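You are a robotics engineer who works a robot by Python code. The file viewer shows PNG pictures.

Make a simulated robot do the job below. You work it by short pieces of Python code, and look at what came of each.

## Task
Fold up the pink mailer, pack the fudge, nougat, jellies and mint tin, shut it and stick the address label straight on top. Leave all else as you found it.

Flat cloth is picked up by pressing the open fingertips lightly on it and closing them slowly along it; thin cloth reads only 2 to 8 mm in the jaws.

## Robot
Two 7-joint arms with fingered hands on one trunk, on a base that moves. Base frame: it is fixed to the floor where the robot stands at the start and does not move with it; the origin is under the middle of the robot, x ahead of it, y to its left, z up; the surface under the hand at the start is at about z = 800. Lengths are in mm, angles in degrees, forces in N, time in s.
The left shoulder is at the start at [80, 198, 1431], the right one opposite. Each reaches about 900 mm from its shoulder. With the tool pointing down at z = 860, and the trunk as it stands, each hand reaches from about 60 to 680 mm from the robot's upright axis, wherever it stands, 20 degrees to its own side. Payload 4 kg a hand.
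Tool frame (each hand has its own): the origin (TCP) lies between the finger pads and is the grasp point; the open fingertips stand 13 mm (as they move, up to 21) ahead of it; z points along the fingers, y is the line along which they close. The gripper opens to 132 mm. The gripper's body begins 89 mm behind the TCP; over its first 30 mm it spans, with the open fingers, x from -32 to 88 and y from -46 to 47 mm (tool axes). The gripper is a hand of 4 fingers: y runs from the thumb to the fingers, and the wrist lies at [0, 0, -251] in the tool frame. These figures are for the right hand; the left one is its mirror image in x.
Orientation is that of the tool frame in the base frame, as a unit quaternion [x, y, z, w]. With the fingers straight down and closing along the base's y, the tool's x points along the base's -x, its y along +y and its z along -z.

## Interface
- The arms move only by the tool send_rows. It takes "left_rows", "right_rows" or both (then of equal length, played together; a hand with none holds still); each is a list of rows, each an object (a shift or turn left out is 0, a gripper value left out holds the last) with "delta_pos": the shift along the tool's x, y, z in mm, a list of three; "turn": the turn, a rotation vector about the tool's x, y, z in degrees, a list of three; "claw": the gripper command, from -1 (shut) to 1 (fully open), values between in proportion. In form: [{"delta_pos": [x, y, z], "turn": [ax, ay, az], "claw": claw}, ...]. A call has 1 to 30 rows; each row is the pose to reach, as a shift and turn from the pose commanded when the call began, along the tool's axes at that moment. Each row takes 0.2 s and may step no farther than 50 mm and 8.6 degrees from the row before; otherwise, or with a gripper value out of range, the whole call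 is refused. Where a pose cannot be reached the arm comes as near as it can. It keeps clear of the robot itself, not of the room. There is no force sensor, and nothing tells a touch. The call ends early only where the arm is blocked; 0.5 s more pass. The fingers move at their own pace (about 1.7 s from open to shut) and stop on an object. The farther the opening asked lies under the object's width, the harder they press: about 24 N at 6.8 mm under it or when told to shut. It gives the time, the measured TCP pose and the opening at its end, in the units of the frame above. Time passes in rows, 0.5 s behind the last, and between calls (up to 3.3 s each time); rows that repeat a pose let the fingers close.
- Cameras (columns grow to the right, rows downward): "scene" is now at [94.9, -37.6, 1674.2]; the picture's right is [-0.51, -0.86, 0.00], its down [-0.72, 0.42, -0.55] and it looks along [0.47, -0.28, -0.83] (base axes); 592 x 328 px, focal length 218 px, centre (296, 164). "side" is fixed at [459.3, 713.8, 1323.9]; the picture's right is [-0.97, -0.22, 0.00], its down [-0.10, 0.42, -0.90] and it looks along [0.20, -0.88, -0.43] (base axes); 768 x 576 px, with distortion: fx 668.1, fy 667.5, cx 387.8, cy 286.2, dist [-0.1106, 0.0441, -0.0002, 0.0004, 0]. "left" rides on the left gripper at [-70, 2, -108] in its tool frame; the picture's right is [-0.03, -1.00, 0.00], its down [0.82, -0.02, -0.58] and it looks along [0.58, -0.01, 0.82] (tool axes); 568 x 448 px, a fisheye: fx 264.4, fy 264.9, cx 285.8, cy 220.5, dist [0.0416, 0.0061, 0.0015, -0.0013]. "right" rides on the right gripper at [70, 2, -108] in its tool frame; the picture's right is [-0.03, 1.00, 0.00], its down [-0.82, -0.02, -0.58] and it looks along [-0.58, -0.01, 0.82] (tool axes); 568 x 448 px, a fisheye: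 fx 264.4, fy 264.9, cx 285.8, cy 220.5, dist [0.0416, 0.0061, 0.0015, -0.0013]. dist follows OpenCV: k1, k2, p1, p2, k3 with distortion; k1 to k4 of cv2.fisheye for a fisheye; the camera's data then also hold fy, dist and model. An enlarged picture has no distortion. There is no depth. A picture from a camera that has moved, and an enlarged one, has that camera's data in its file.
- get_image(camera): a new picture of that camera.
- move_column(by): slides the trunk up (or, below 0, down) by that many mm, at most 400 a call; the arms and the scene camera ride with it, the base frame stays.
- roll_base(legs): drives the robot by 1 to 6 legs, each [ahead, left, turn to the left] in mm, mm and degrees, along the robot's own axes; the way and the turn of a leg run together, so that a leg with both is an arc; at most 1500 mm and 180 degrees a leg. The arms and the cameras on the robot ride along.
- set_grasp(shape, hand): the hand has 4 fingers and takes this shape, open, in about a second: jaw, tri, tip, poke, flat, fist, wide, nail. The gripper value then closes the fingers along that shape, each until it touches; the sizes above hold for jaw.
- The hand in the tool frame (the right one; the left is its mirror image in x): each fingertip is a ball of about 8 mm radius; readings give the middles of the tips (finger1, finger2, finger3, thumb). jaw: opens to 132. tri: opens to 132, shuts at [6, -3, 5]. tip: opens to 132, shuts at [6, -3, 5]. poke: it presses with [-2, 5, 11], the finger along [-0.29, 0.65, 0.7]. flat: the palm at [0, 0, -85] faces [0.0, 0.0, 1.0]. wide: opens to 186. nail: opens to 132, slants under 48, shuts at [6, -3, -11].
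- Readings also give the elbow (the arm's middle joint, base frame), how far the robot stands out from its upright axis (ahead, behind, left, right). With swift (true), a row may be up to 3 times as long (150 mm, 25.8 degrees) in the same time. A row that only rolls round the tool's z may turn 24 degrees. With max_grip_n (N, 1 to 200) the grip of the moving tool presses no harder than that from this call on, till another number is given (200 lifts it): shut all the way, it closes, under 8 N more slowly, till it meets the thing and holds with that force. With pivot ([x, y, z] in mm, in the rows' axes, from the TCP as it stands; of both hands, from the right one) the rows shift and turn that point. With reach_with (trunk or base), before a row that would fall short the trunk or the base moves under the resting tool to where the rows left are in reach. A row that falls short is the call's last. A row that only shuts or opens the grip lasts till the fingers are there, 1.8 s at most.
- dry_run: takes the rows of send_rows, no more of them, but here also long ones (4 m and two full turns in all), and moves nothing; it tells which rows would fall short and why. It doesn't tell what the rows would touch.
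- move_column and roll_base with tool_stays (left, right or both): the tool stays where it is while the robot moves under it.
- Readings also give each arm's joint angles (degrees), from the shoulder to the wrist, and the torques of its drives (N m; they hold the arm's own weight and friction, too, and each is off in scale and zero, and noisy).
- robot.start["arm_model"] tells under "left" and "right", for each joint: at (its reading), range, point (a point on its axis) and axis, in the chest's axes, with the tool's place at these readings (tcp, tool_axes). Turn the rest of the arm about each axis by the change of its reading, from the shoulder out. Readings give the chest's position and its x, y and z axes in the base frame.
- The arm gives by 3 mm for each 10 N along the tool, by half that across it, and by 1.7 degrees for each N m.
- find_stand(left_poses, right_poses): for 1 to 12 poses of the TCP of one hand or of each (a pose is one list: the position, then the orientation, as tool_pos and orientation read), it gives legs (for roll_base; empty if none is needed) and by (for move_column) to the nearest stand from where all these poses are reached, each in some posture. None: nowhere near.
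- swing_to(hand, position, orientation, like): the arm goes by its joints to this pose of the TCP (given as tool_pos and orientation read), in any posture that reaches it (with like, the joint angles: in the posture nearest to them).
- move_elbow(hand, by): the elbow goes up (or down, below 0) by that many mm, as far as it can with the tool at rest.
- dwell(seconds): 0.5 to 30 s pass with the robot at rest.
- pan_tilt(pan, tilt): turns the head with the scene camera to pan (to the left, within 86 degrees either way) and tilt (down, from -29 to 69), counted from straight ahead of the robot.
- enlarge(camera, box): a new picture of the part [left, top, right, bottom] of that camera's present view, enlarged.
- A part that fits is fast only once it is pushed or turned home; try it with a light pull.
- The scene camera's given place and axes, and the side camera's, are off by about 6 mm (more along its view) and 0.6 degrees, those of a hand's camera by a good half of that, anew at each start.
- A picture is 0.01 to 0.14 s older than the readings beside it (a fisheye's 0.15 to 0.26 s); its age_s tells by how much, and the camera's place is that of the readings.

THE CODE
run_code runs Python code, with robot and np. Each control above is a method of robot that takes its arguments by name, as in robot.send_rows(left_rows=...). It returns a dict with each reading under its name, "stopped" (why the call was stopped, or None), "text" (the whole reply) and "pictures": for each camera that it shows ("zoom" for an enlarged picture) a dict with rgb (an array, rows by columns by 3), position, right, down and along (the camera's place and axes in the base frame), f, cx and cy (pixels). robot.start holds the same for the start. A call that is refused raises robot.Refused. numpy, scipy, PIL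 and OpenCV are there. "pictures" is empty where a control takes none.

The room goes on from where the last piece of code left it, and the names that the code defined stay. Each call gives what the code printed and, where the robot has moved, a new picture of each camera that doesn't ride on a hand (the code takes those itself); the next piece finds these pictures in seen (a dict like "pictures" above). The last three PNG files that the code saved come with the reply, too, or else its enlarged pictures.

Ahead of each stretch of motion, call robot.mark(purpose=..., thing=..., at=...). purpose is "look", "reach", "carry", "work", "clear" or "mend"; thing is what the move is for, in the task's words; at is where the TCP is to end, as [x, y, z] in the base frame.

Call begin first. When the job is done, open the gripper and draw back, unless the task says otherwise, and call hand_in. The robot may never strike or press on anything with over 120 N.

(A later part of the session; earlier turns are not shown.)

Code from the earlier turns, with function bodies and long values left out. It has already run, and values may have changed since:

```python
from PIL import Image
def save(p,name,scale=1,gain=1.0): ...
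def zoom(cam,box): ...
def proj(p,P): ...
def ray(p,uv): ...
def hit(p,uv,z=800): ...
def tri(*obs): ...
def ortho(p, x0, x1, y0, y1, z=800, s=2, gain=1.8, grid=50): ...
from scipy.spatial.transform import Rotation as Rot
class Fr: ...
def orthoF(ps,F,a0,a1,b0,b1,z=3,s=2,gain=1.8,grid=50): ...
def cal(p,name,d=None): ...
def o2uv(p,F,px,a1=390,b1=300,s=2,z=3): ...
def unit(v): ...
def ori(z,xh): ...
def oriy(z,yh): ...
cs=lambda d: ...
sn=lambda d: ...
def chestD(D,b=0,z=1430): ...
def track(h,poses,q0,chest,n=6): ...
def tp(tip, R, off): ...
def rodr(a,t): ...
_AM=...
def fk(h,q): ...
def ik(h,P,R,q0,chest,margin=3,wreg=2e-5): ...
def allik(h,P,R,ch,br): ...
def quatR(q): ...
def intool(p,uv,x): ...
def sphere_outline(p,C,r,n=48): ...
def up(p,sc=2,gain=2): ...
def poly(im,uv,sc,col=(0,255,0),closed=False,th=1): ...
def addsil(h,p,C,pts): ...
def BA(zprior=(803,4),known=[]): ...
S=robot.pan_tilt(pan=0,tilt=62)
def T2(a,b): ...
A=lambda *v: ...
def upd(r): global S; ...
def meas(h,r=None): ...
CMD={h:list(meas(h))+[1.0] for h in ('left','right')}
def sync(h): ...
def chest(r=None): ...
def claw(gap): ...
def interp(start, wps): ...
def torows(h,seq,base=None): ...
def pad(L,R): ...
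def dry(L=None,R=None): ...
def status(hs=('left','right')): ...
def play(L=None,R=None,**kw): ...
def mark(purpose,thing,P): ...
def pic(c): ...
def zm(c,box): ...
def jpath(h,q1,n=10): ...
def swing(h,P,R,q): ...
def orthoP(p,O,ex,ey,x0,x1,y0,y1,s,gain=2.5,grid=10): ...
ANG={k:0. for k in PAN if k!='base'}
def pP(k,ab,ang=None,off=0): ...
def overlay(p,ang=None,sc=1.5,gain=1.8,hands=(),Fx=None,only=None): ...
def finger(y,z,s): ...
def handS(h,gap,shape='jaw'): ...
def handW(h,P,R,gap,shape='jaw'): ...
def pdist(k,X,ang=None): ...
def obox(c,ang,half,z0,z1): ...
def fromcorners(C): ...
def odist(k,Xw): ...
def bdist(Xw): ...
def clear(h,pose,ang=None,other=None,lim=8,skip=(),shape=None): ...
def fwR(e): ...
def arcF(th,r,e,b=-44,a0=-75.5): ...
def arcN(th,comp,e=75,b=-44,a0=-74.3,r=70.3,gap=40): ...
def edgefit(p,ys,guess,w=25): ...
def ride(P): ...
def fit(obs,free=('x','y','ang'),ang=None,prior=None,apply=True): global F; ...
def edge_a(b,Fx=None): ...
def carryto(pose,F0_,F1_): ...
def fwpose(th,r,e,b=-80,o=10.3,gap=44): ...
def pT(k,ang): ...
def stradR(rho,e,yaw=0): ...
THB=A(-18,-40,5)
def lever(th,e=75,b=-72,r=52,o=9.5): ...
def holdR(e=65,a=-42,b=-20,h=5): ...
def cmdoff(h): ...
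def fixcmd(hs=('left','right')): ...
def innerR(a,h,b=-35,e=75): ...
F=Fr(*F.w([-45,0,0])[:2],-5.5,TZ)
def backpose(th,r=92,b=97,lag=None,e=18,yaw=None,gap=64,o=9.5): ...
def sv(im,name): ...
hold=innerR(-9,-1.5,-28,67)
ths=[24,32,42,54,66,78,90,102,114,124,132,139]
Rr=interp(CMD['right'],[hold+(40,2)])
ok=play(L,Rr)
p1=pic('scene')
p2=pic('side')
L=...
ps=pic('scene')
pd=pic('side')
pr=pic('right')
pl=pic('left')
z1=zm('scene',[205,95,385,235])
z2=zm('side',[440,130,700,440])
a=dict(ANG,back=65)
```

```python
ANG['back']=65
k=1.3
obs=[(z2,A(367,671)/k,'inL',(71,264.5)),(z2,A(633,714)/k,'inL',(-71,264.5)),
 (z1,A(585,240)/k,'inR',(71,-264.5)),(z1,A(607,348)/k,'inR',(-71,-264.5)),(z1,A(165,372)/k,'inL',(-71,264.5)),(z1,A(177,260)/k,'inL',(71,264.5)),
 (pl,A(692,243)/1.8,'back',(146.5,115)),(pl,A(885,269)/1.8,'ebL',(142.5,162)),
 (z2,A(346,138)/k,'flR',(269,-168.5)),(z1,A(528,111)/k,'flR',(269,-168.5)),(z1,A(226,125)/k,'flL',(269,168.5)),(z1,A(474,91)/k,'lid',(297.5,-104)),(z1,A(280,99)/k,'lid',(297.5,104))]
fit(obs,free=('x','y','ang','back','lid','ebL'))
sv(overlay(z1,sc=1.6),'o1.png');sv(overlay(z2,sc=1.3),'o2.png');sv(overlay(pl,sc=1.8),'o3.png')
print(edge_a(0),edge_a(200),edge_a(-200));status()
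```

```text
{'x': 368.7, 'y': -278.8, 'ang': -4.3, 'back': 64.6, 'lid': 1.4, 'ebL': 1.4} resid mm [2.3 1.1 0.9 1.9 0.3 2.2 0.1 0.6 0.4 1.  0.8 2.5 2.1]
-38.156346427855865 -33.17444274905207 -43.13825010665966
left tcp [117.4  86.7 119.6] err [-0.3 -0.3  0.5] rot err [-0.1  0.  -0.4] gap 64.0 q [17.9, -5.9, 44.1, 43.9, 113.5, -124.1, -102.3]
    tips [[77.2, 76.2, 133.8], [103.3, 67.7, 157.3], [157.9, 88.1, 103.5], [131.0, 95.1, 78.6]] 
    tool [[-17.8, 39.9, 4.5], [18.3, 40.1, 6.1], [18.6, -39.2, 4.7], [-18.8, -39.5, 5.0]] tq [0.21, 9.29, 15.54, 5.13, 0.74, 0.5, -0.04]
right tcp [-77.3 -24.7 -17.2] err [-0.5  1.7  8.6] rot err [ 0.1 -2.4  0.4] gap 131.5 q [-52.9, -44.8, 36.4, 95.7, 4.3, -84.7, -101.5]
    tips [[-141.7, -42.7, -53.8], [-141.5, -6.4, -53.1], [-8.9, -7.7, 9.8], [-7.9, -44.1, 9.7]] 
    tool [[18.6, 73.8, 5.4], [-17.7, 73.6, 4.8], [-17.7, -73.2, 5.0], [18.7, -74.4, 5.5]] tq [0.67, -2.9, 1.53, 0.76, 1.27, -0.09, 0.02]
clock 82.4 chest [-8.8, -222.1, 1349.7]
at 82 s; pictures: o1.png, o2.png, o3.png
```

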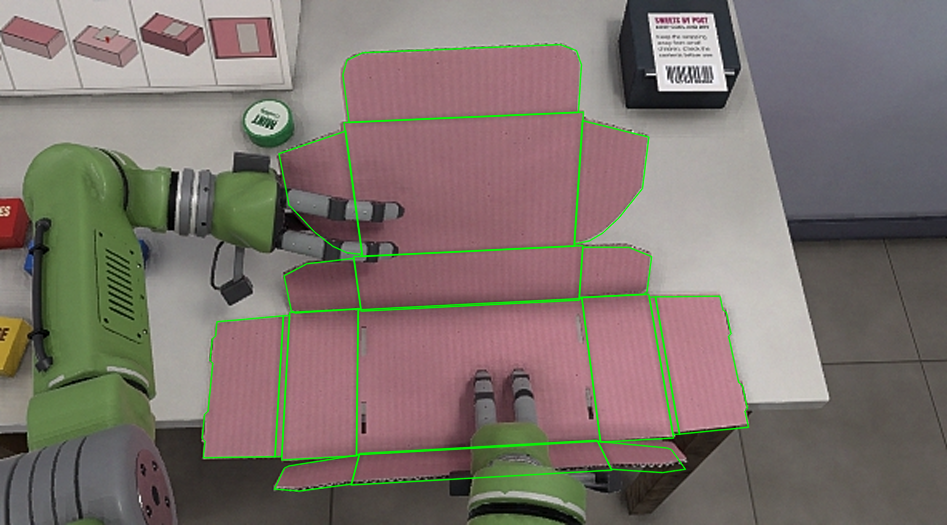

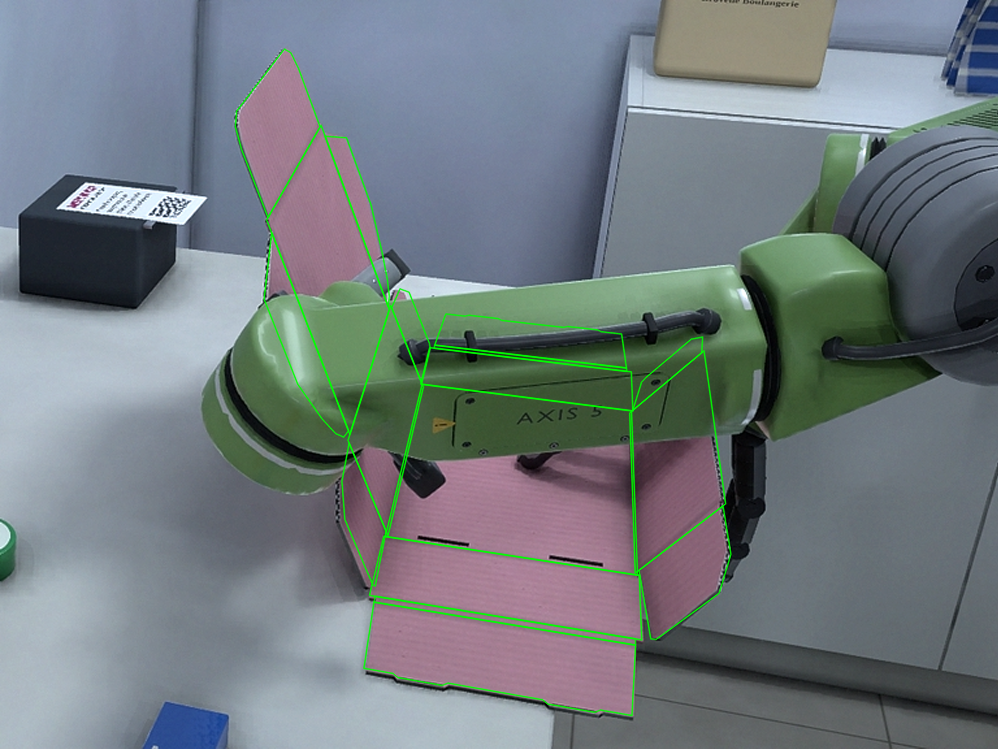

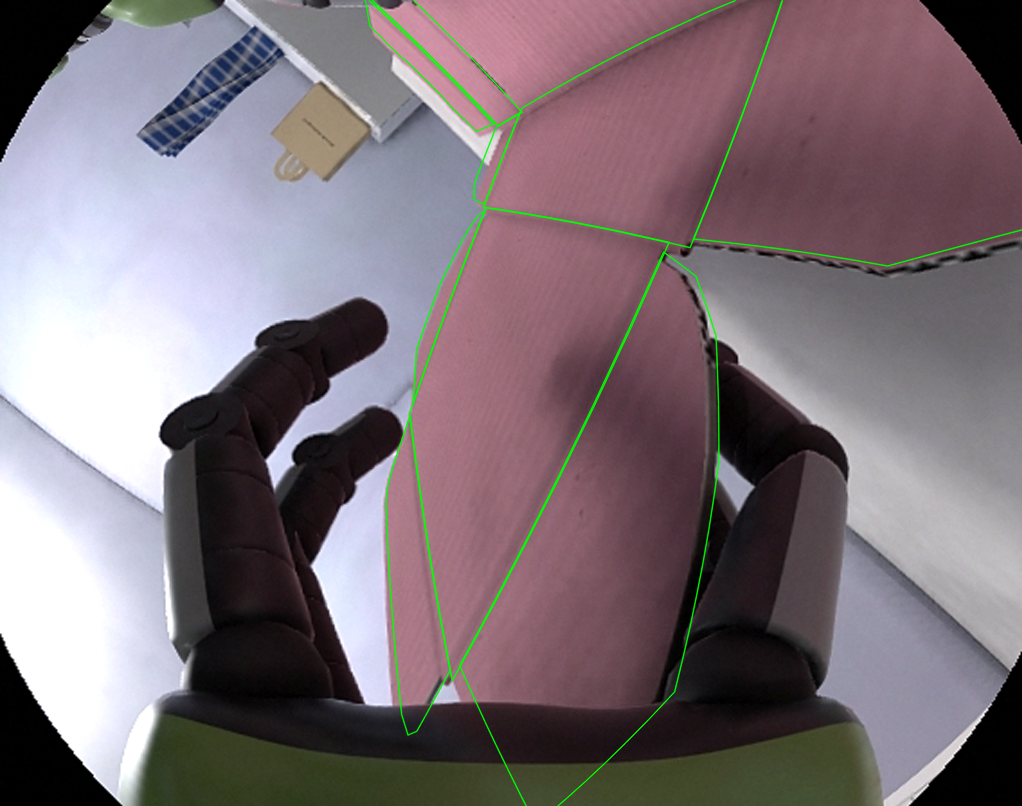

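```python
Rm=meas('right')+(1.,)
for bk in (139,146,153,158):
    for ld in range(0,-50,-1):
        a=dict(ANG,back=bk,lid=ld)
        c=clear('right',Rm,a,lim=0,skip=('base','table'),shape='jaw')
        if not any(k in c for k in('lid','tuck','flR','back')): break
    print(bk,ld,clear('right',Rm,a,lim=6,skip=('base','table'),shape='jaw'))
print(THB)
```

```text
139 -4 {'front': (4.1, 'body'), 'tuck': (0.3, 'wrist')}
146 -14 {'front': (4.1, 'body'), 'tuck': (3.2, 'wrist')}
153 -23 {'front': (4.1, 'body'), 'tuck': (3.2, 'wrist')}
158 -29 {'front': (4.1, 'body'), 'tuck': (2.2, 'wrist')}
[-18. -40.   5.]
at 82 s; pictures: none, as the robot has not moved
```

```python
def earrev(th):
    pen=1.5-3*sn(th)+1.5*abs(cs(th)) if th>90 else -1
    return -np.degrees(np.arcsin(min(1,max(0,pen)/(3*abs(cs(th)))))) if pen>0 else 0
def deep(bk,ld,rho=101,b=97,e=18,gap=64,ex=1.8):
    w=bk+ld;c=A(76.5+71*cs(bk)+21*cs(w)+(9.5-ex)*sn(w),b,1.5+71*sn(bk)+21*sn(w)-(9.5-ex)*cs(w))
    return tp(c,stradR(rho,e,0),THB)+(claw(gap),)
q=np.array(S['left_joint angles'])
for bk,ld in ((139,-4),(148,-16),(157,-28)):
    ps_=deep(bk,ld);a=dict(ANG,back=bk,lid=ld,ebL=earrev(bk),ebR=earrev(bk))
    q,ep,er=ik('left',ps_[0],ps_[1],q,chest())
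    print(bk,F.l(ps_[0]).round(1),q.round(),round(ep,1),round(er,1),clear('left',ps_,a,other=Rm,lim=10))
print(_AM['left'][5])
# ear poses: pusher = inner pair, middle of the pair given
def vR(h,ta=0,tb=0,yaw=0):
    # hand pointing down, camera to the front; ta: top leans back (+a), tb: top leans outward
    s=1 if h=='left' else -1
    R0=ori([0,0,-1],[s,0,0])
    return Rot.from_euler('z',s*yaw,degrees=True).as_matrix()@Rot.from_euler('y',ta,degrees=True).as_matrix()@Rot.from_euler('x',-s*tb,degrees=True).as_matrix()@R0
def earp(h,a,b,z,ta=0,tb=0,yaw=0,gap=132):
    s=1 if h=='left' else -1
    return tp([a,s*b,z],vR(h,ta,tb,yaw),[0,gap/2+8,5])+(claw(gap),)
def earang(h,pose,k,ang,start=0):
    X,r,nm=handW(h,pose[0],pose[1],(pose[2]+1)*66,'jaw')
    for ps in np.arange(start,178,1.):
        d=pdist(k,X,dict(ang,**{k:ps}))-r
        if d.min()>0: return ps,last if ps>start else None
        i=d.argmin();last=(nm[i],X[i].round())
    return None,None
for h in('left','right'): print(h,vR(h,10,10).round(2).T)
```

```text
139 [-29.2  98.7  79.5] [  27.  -28.   39.   68.  121. -141. -154.] 0.0 0.0 {'lid': (-1.8, '-tip'), 'flL': (1.5, '-d')}
148 [-34.7  98.7  71. ] [  28.  -27.   38.   68.  121. -140. -156.] 0.0 0.0 {'lid': (-1.8, '-tip'), 'flL': (1.4, '-d')}
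157 [-38.8  98.7  61.5] [  28.  -27.   37.   68.  119. -140. -158.] 0.0 0.0 {'lid': (-1.8, '-tip'), 'efL': (9.0, '+m'), 'ebL': (7.2, '-m'), 'inL': (5.1, 'cam'), 'flL': (1.4, '-d'), 'table': (8.1, 'cam')}
[[-107.  107.]
 [ -66.  124.]
 [ -26.   95.]
 [   2.  147.]
 [-164.  164.]
 [-164.  164.]
 [-172.  172.]]
left [[ 0.98  0.   -0.17]
 [ 0.03 -0.98  0.17]
 [-0.17 -0.17 -0.97]]
right [[-0.98  0.    0.17]
 [ 0.03  0.98  0.17]
 [-0.17  0.17 -0.97]]
at 82 s; pictures: none, as the robot has not moved
```

```python
w=[backpose(t)+(45,) for t in (80,98,114,128)]+[deep(139,-4,e=20)+(30,),deep(149,-17,e=23)+(30,),deep(157,-28,e=25)+(30,)]
a=dict(ANG,back=157,lid=-28,ebL=earrev(157));print(clear('left',w[-1],a,other=Rm,lim=12))
L=interp(CMD['left'],w);print(len(L));dry(L,None)
mark('work','back wall of the pink mailer',L[-1][0])
ok=play(L,None)
p2=pic('side');p1=pic('scene');status()
if ok:
    e=backpose(74);out=(e[0]+F.R@A(0,92,22),e[1],e[2])
    L=interp(CMD['left'],[backpose(t)+(48,) for t in (130,110,90,74)]+[out+(40,)])
    mark('clear','back wall of the pink mailer',L[-1][0])
    play(L,None)
status()
z1=zm('scene',[205,95,385,235]);z2=zm('side',[440,130,700,440]);pl=pic('left')
sv(overlay(p2,a,sc=1.5),'o1.png');b_=dict(ANG,back=79,lid=-3)
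sv(overlay(z1,b_,sc=1.6),'o2.png');sv(overlay(z2,b_,sc=1.3),'o3.png')
```

```text
{'lid': (-1.8, '-tip'), 'flL': (1.9, 'body')}
12
every row is in reach
left fingertips at the last pose, as now bent (base frame): [[302.0, -170.0, 835.0], [294.0, -185.0, 867.0], [372.0, -196.0, 882.0], [380.0, -182.0, 849.0]]
NOTE ["left joints allow a turn about the tool's z of: [20.0, -150.0]"]
left tcp [-36.6 100.7  70.1] err [2.2 3.4 8.5] rot err [-0.4 -2.3  0. ] gap 62.8 q [26.8, -31.0, 40.1, 73.3, 112.3, -135.8, -159.4]
    tips [[-63.8, 107.3, 45.4], [-72.1, 91.7, 77.4], [-8.8, 86.5, 91.5], [11.7, 99.1, 63.3]] 
    tool [[-18.4, 32.3, 3.8], [18.2, 32.3, 4.5], [18.4, -32.8, 4.5], [-16.3, -45.7, 5.1]] tq [-1.42, -2.89, 0.38, 0.87, -2.55, -2.44, 0.81]
right tcp [-79.8 -25.6 -19.1] err [-3.   0.8  6.7] rot err [ 0.1 -2.3  0.3] gap 131.0 q [-52.5, -44.2, 36.1, 94.9, 4.4, -84.2, -101.9]
    tips [[-144.4, -43.5, -55.5], [-144.2, -7.2, -54.8], [-9.5, -8.8, 8.1], [-9.5, -45.6, 8.4]] 
    tool [[18.6, 73.8, 5.4], [-17.7, 73.6, 4.8], [-17.6, -75.0, 5.4], [19.2, -75.5, 5.1]] tq [0.8, -3.84, 1.92, 1.19, 1.62, -0.36, 0.03]
clock 85.3 chest [-10.9, -222.3, 1352.8]
NOTE ["left joints allow a turn about the tool's z of: [90.0, -290.0]"]
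left tcp [ 87.3 182.1 145.4] err [-1.2  0.3 -1.2] rot err [-0.2 -0.2 -0.3] gap 65.0 q [31.5, -6.5, 51.1, 38.9, 129.5, -150.4, -99.0]
    tips [[44.0, 175.0, 152.0], [65.1, 165.9, 179.3], [131.1, 179.4, 136.0], [110.9, 187.7, 107.4]] 
    tool [[-17.7, 40.4, 4.2], [18.0, 39.5, 4.8], [18.2, -40.6, 5.9], [-17.8, -40.9, 6.5]] tq [-0.34, 9.99, 15.56, 4.82, 0.69, 0.64, -0.02]
right tcp [-77.2 -25.2 -18.3] err [-0.4  1.2  7.5] rot err [ 0.3 -2.2  0.3] gap 131.9 q [-52.8, -44.4, 36.1, 95.1, 4.1, -84.2, -101.5]
    tips [[-141.8, -43.1, -54.8], [-141.6, -6.8, -53.9], [-7.5, -8.2, 9.1], [-8.5, -43.6, 8.8]] 
    tool [[18.6, 73.8, 5.4], [-17.7, 73.6, 4.8], [-17.8, -74.6, 5.0], [17.6, -73.9, 4.8]] tq [0.26, -2.51, 1.83, 0.78, 1.48, -0.23, 0.04]
clock 88.7 chest [-9.7, -221.9, 1353.5]
at 89 s; pictures: scene, side, o1.png, o2.png, o3.png
```

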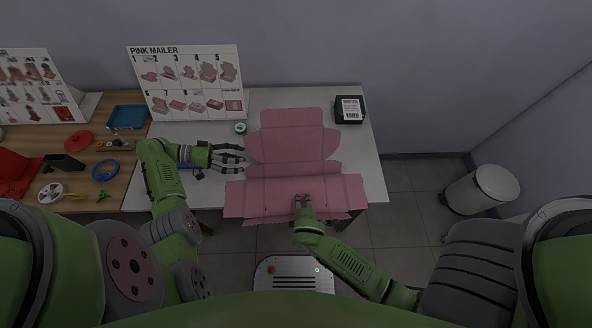

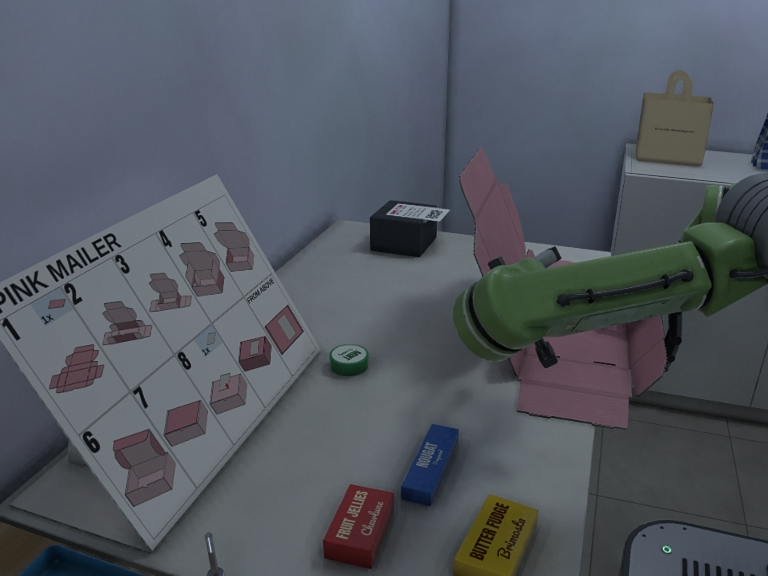

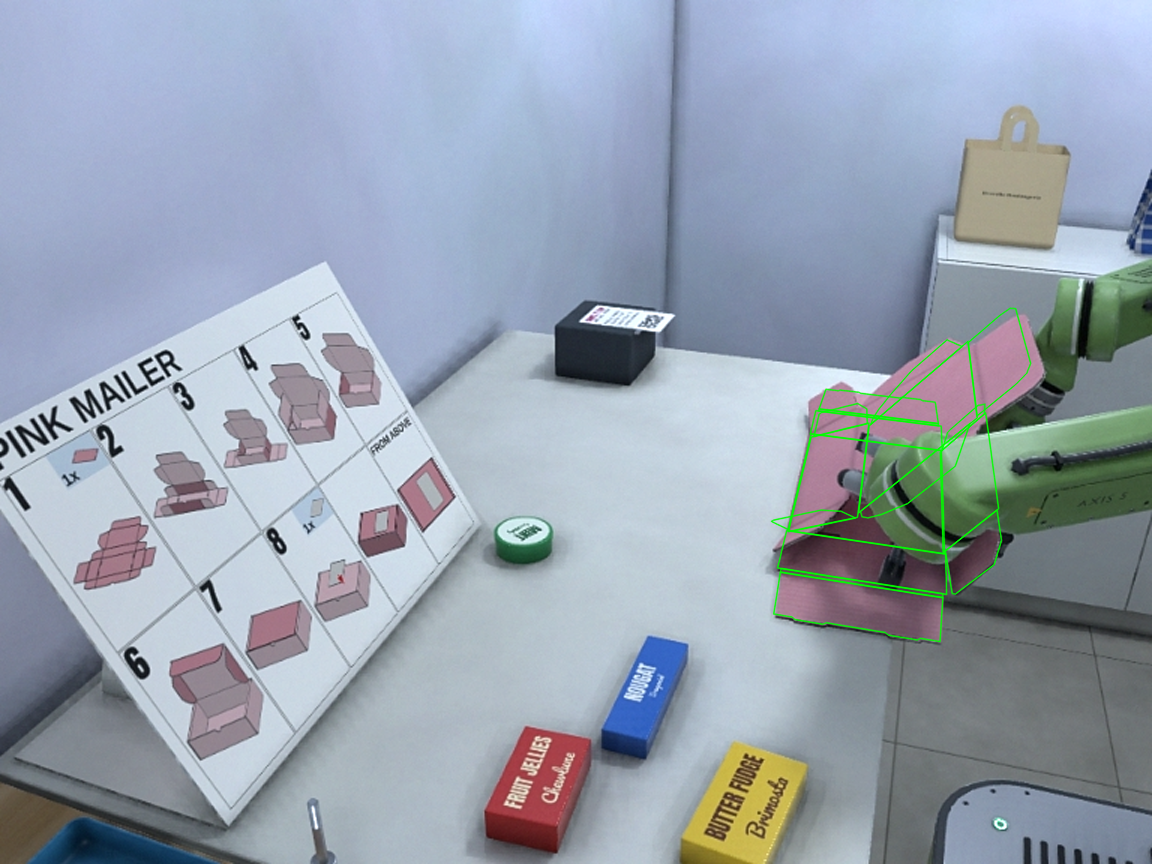

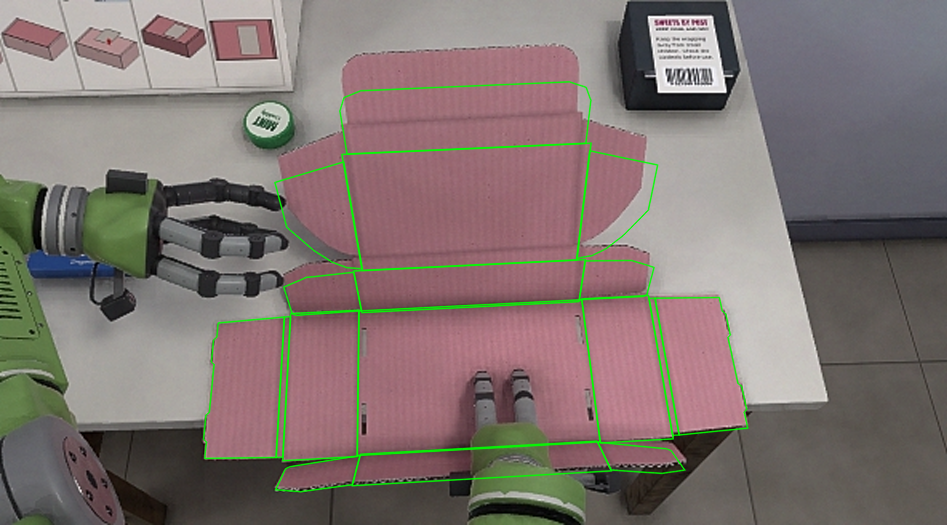

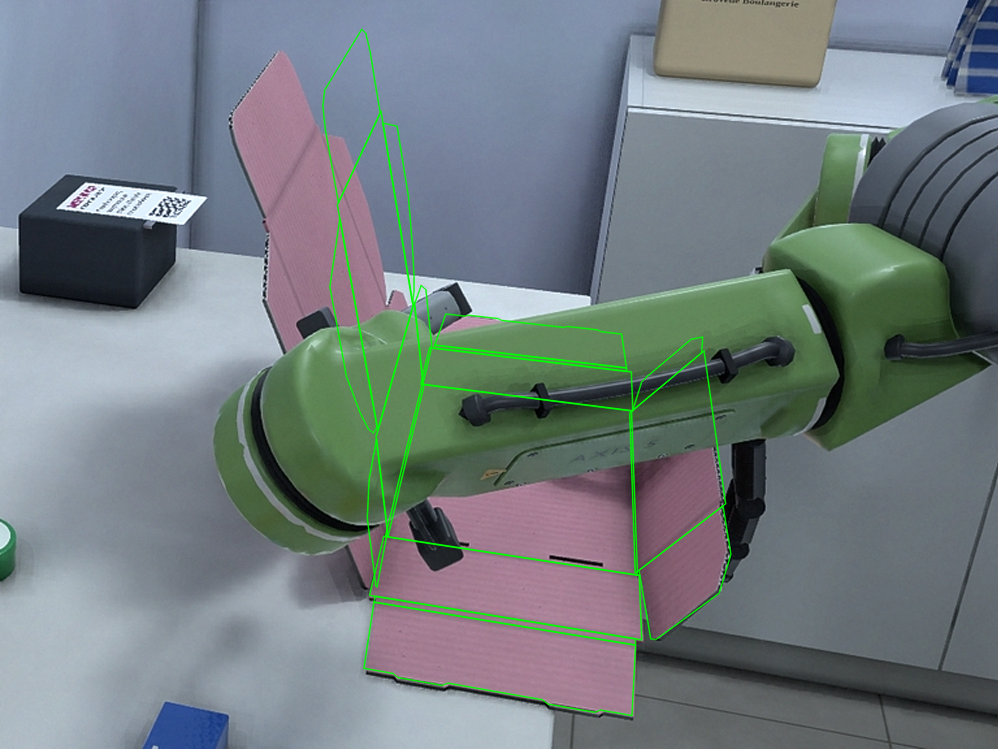

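```python
def crop(p,box,sc,ang=None,gain=2.2,ov=True,only=None):
    im=overlay(p,ang,sc=sc,gain=gain,only=only) if ov else up(p,sc,gain)
    x0,y0,x1,y1=[int(v*sc) for v in box];return np.asarray(im)[y0:y1,x0:x1]
a=dict(ANG,back=143,lid=-10,ebL=-15,ebR=-15)
sv(np.hstack([crop(p2,[490,190,720,440],3.2,a,ov=False),crop(p2,[490,190,720,440],3.2,a)]),'o1.png')
sv(np.vstack([crop(p1,[200,150,390,245],6,a,ov=False),crop(p1,[200,150,390,245],6,a)]),'o2.png')
sv(np.hstack([overlay(z2,ANG,sc=1.0),overlay(pl,ANG,sc=576/448)[:576]]),'o3.png')
```

```text
at 89 s; pictures: o1.png, o2.png, o3.png
```

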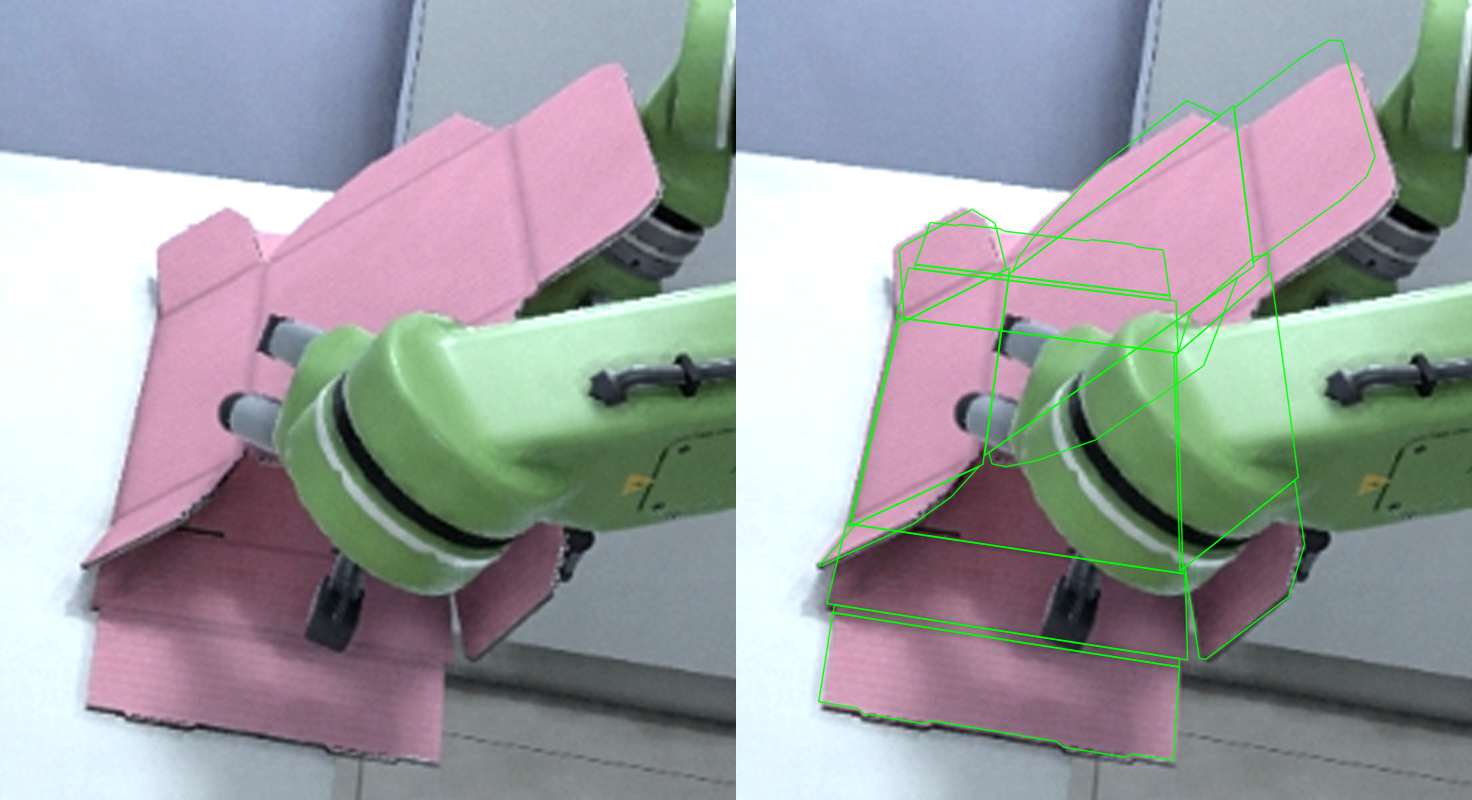

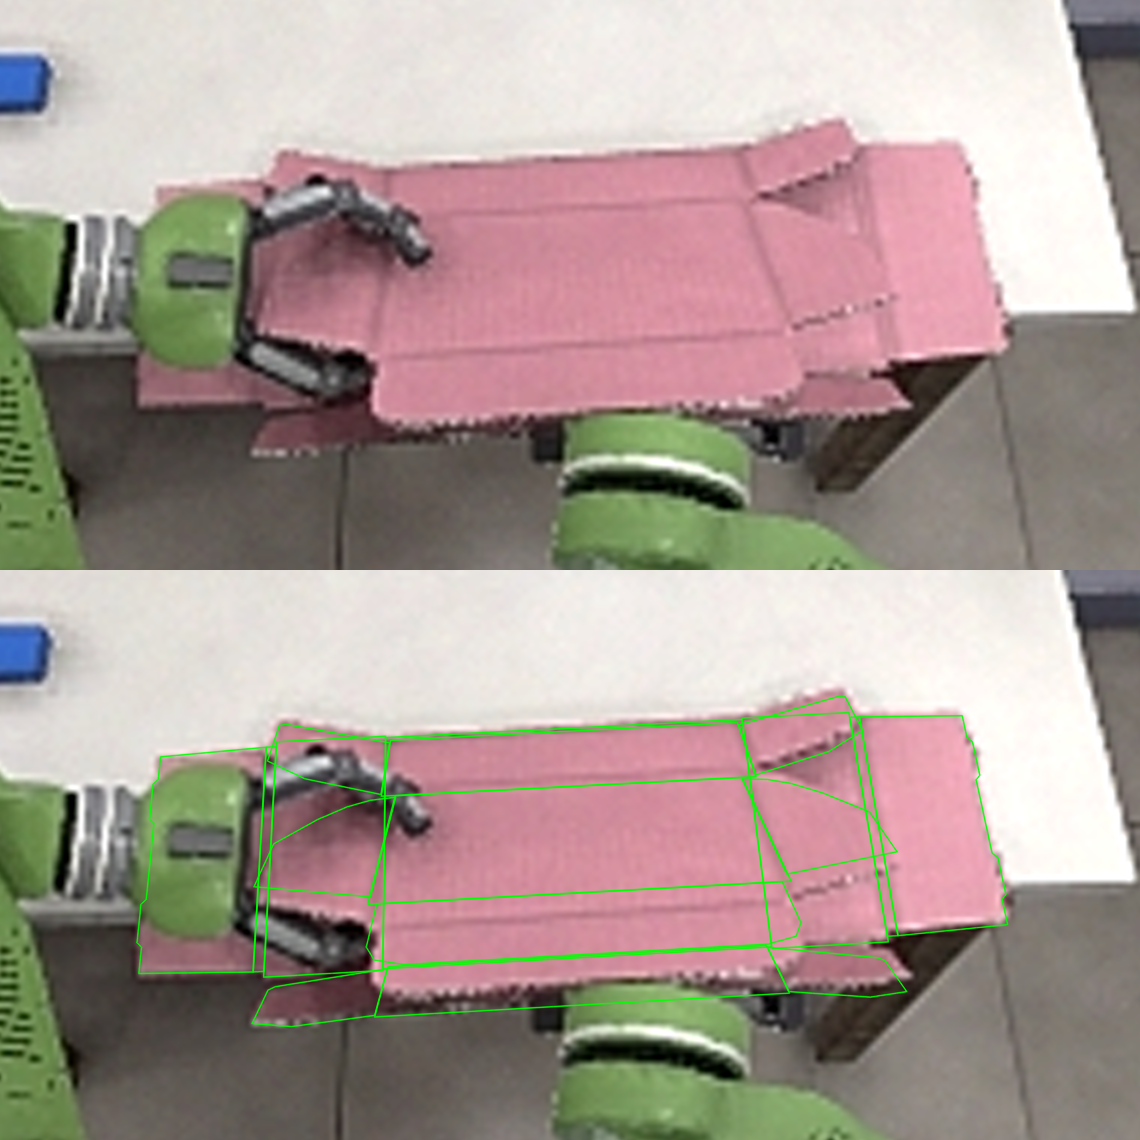

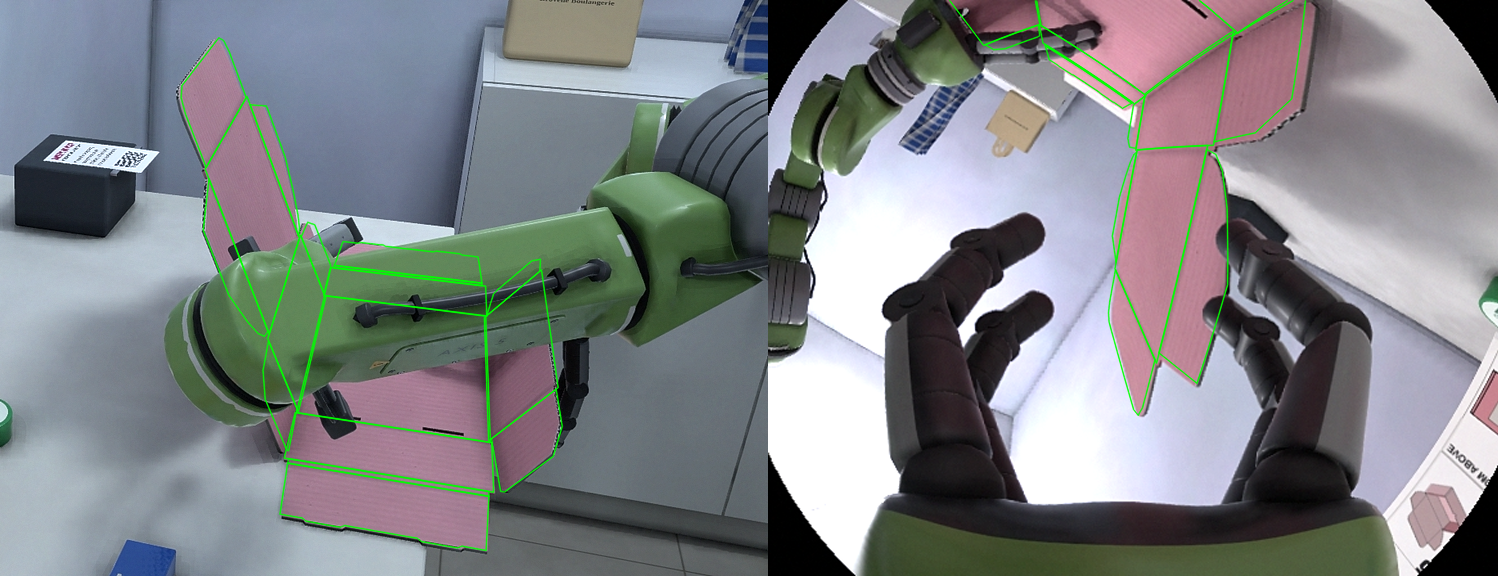

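```python
ANG.update(back=64.6,lid=1.0,ebL=-5,ebR=-6)
def holdL(a,h,b=72,e=90,gap=132): # thumb-side pair pads at (a,b,h), fingers to the front, camera left
    R=Rot.from_euler('y',-(90-e),degrees=True).as_matrix()@stradR(90,90,0)
    return tp([a,b,h],R,[0,-(gap/2+8),5])+(claw(gap),)
def wallrange(h,pose,k='front',shape='jaw'):
    X,r,nm=handW(h,pose[0],pose[1],(pose[2]+1)*66,shape);ok=[]
    for t in np.arange(40,120,1.):
        if (pdist(k,X,dict(ANG,**{k:t}))-r).min()>0: ok.append(t)
    runs=np.split(np.array(ok),np.where(np.diff(ok)>1)[0]+1);return [(r_[0],r_[-1]) for r_ in runs if len(r_)]
for e in (67,75,80,85,90): print('R',e,wallrange('right',innerR(-8,9.5,-26,e)))
for e in (90,86):
  for a,h in ((10,60),(14,45),(20,35),(28,25),(36,15),(40,10),(44,10),(48,10)):
    p=holdL(a,h,e=e);print('L',e,a,h,wallrange('left',p),clear('left',p,other=innerR(-8,9.5,-26,84),skip=('front','base','table')))
q=np.array(S['left_joint angles']);p=holdL(42,10);print(ik('left',p[0],p[1],q,chest()))
q=np.array(S['right_joint angles']);p=innerR(-8,0,-26,84);print(ik('right',p[0],p[1],q,chest()))
print(finger(74,5,-10))
```

```text
R 67 [(np.float64(40.0), np.float64(80.0))]
R 75 [(np.float64(40.0), np.float64(97.0))]
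R 80 [(np.float64(40.0), np.float64(109.0))]
R 85 [(np.float64(40.0), np.float64(119.0))]
R 90 [(np.float64(40.0), np.float64(119.0))]
L 90 10 60 [(np.float64(40.0), np.float64(119.0))] {'hand': (5.6, 'body', 'wrist')}
L 90 14 45 [(np.float64(49.0), np.float64(119.0))] {'hand': (5.5, 'body', 'body')}
L 90 20 35 [(np.float64(61.0), np.float64(119.0))] {'hand': (4.5, 'body', 'body')}
L 90 28 25 [(np.float64(73.0), np.float64(119.0))] {'hand': (8.0, 'body', 'body')}
L 90 36 15 [(np.float64(85.0), np.float64(119.0))] {'hand': (11.7, 'body', 'body')}
L 90 40 10 [(np.float64(92.0), np.float64(119.0))] {'hand': (14.0, 'body', 'body')}
L 90 44 10 [(np.float64(95.0), np.float64(119.0))] {'hand': (16.7, 'body', 'body')}
L 90 48 10 [(np.float64(98.0), np.float64(119.0))] {'hand': (19.5, 'body', 'body')}
L 86 10 60 [(np.float64(42.0), np.float64(119.0))] {'hand': (-0.1, 'body', 'wrist')}
L 86 14 45 [(np.float64(50.0), np.float64(119.0))] {'hand': (1.5, 'body', 'wrist')}
L 86 20 35 [(np.float64(62.0), np.float64(119.0))] {'hand': (3.4, 'body', 'body')}
L 86 28 25 [(np.float64(72.0), np.float64(119.0))] {'hand': (4.6, 'body', 'body')}
L 86 36 15 [(np.float64(86.0), np.float64(119.0))] {'hand': (7.2, 'body', 'body')}
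L 86 40 10 [(np.float64(92.0), np.float64(119.0))] {'hand': (9.3, 'body', 'body')}
L 86 44 10 [(np.float64(96.0), np.float64(119.0))] {'hand': (11.3, 'body', 'body')}
L 86 48 10 [(np.float64(99.0), np.float64(119.0))] {'hand': (13.6, 'body', 'body')}
(array([ -26.65366282,  -28.50359059,   41.35252113,   86.70862956,
         43.15471298, -123.84930587, -107.01276378]), np.float64(0.0008398680400027689), np.float64(0.0003046049152968098))
(array([ -38.91515461,  -39.84392685,   45.8505774 ,   87.89461054,
         31.18638894, -108.15759429, -109.71828468]), np.float64(0.0003402029662881917), np.float64(0.00010888443631541843))
[array([ 30., -91.]), array([ 59.66327387, -49.51397605]), array([ 70.00609191, -17.65057832]), array([74.,  5.])]
at 89 s; pictures: none, as the robot has not moved
```

```python
def chk(h,seq,ang=None,other=None,lim=6,skip=(),shape=None):
    for i,p in enumerate(seq):
        o=other[min(i,len(other)-1)] if isinstance(other,list) else other
        c=clear(h,p,ang,other=o,lim=lim,skip=skip,shape=shape)
        if c: print(i,F.l(p[0]).round(),c)
def bp(P,R,c): return F.w(np.array(P,float)),F.R@R,c
def qpath(h,seq,q=None,every=2):
    q=np.array(S[h+'_joint angles']) if q is None else q;Q=[];ch=chest();worst=0
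    for p in seq[::every]+[seq[-1]]:
        q,ep,er=ik(h,p[0],p[1],q,ch);Q.append(q);worst=max(worst,ep+3*er)
    Q=np.array(Q);print(h,'q min',Q.min(0).round(),'max',Q.max(0).round(),'end',q.round(),'worst',round(worst,1));return q
bL=80
w=[bp([25,150,150],stradR(78,48,0),.5)+(45,),holdL(10,105,bL+10,e=90)[:1]+(F.R@stradR(88,80,0),1.,45),holdL(9,62,bL)+(40,),holdL(14,42,bL)+(22,),holdL(26,24,bL)+(22,),holdL(37,13,bL)+(16,),holdL(38,0,bL)+(7,)]
L=interp(CMD['left'],w)
hold=innerR(-7,-1,-26,75)
Rr=interp(CMD['right'],[tuple(CMD['right'])+(40,len(L)-9),hold+(40,4)])
print(len(L),len(Rr));chk('left',L,other=Rr,skip=('base','table'));qpath('left',L);dry(L,Rr)
print(F.l(CMD['right'][0]+CMD['right'][1]@A(0,-74,5)))
```

```text
17 12
11 [-65.  80.  67.] {'hand': (19.5, '+p', 'body')}
12 [-60.  80.  47.] {'front': (2.9, '+d'), 'hand': (19.0, '+p', 'body')}
13 [-48.  80.  29.] {'front': (-9.5, '+m')}
14 [-37.  80.  18.] {'front': (-7.9, '+m')}
15 [-36.  80.  12.] {'front': (-9.5, '+m')}
16 [-36.  80.   5.] {'front': (-8.1, '+m')}
left q min [ -28.  -39.   31.   46.   44. -152. -108.] max [  30.  -11.   59.  104.  125. -124.  -96.] end [ -26.  -25.   31.   93.   44. -124. -108.] worst 0.0
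every row is in reach
left fingertips at the last pose, as now bent (base frame): [[301.0, -175.0, 799.0], [298.0, -211.0, 799.0], [379.0, -217.0, 798.0], [381.0, -181.0, 798.0]]
right fingertips at the last pose, as now bent (base frame): [[216.0, -312.0, 760.0], [218.0, -276.0, 760.0], [361.0, -286.0, 799.0], [358.0, -322.0, 799.0]]
[ -6.71055384 -27.47587658  -1.5       ]
at 89 s; pictures: scene, side
```

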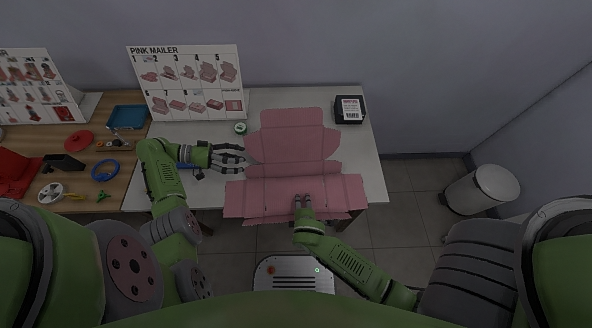

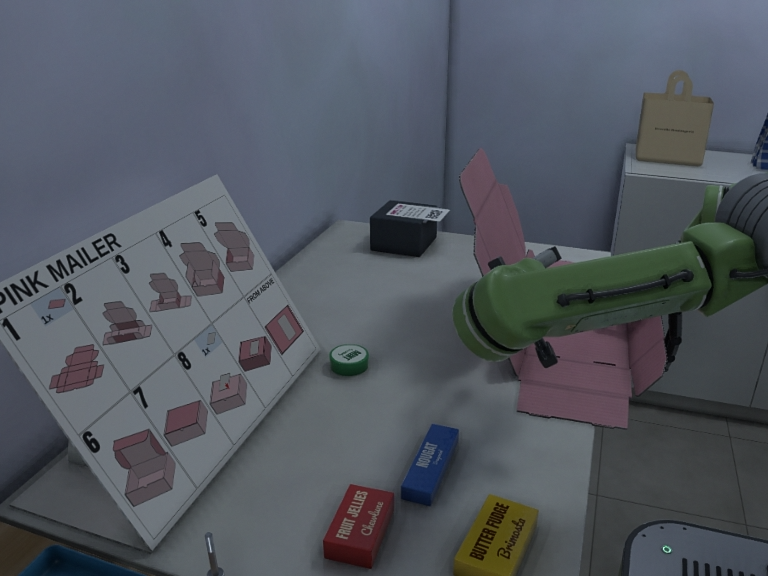

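```python
w=[bp([25,150,150],stradR(78,48,0),.5)+(45,),holdL(10,105,bL+10,e=90)[:1]+(F.R@stradR(88,80,0),1.,45),holdL(7,62,bL)+(40,),holdL(10,42,bL)+(22,)]
L1=interp(CMD['left'],w)
w=[holdL(25,47,bL)+(22,),holdL(42,51,bL)+(22,),holdL(56,51,bL)+(22,),holdL(50,32,bL)+(22,),holdL(45,20,bL)+(16,),holdL(38,11,bL)+(16,),holdL(38,0,bL)+(7,)]
L2=interp(L1[-1],w)
for p in L2: print(wallrange('left',p),end=' ')
hold=innerR(-7,-1,-27.5,75)
Rr=interp(CMD['right'],[tuple(CMD['right'])+(40,len(L1)-3),hold+(40,4)])
chk('left',L1+L2,other=Rr,skip=('base','table','front'))
mark('work','front wall of the pink mailer',L2[-1][0])
play(L1+L2,Rr);status()
z1=zm('scene',[205,95,385,235]);pd=pic('side');pl=pic('left');pr=pic('right')
ANG['front']=88
sv(overlay(z1,sc=1.6),'o1.png');sv(crop(pd,[440,130,720,440],3),'o2.png');sv(np.hstack([overlay(pl,sc=1.3),overlay(pr,sc=1.3)]),'o3.png')
```

```text
[(np.float64(61.0), np.float64(119.0))] [(np.float64(40.0), np.float64(49.0)), (np.float64(77.0), np.float64(119.0))] [(np.float64(40.0), np.float64(62.0)), (np.float64(89.0), np.float64(119.0))] [(np.float64(40.0), np.float64(40.0)), (np.float64(89.0), np.float64(119.0))] [(np.float64(89.0), np.float64(119.0))] [(np.float64(89.0), np.float64(119.0))] [(np.float64(92.0), np.float64(119.0))] [(np.float64(95.0), np.float64(119.0))] 11 [-67.  80.  67.] {'hand': (19.7, '+m', 'body')}
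12 [-64.  80.  47.] {'hand': (19.8, '+p', 'body')}
13 [-49.  80.  52.] {'hand': (21.7, '+p', 'body')}
NOTE ["left joints allow a turn about the tool's z of: [60.0, -290.0]", "right joints allow a turn about the tool's z of: [280.0, -60.0]"]
left tcp [-35.8  80.6  12.8] err [0.2 0.6 7.8] rot err [-0.  -1.4  0.2] gap 131.8 q [-25.9, -27.7, 35.5, 92.5, 42.1, -123.1, -108.1]
    tips [[-109.5, 98.9, 6.0], [-109.6, 62.5, 6.2], [39.4, 63.0, 10.1], [38.5, 98.6, 10.3]] 
    tool [[-18.6, 73.8, 5.0], [17.8, 74.0, 4.8], [17.8, -75.1, 4.5], [-17.8, -74.3, 4.3]] tq [-0.24, 1.46, 4.61, 1.66, 0.06, 0.63, -0.12]
right tcp [-80.3 -26.8  -6.8] err [-0.5  0.7  8.5] rot err [ 0.  -2.   0.2] gap 131.5 q [-45.7, -43.2, 40.4, 94.0, 17.0, -94.2, -108.5]
    tips [[-149.2, -45.7, -33.6], [-149.4, -9.4, -32.9], [-7.6, -8.7, 10.2], [-8.6, -45.6, 9.6]] 
    tool [[18.6, 73.8, 5.4], [-17.7, 73.6, 4.8], [-17.8, -74.6, 5.0], [19.1, -73.3, 5.3]] tq [0.18, -4.96, 1.46, 0.74, 1.86, -0.53, 0.1]
clock 93.4 chest [-11.7, -223.1, 1353.0]
at 93 s; pictures: scene, side, o1.png, o2.png, o3.png
```

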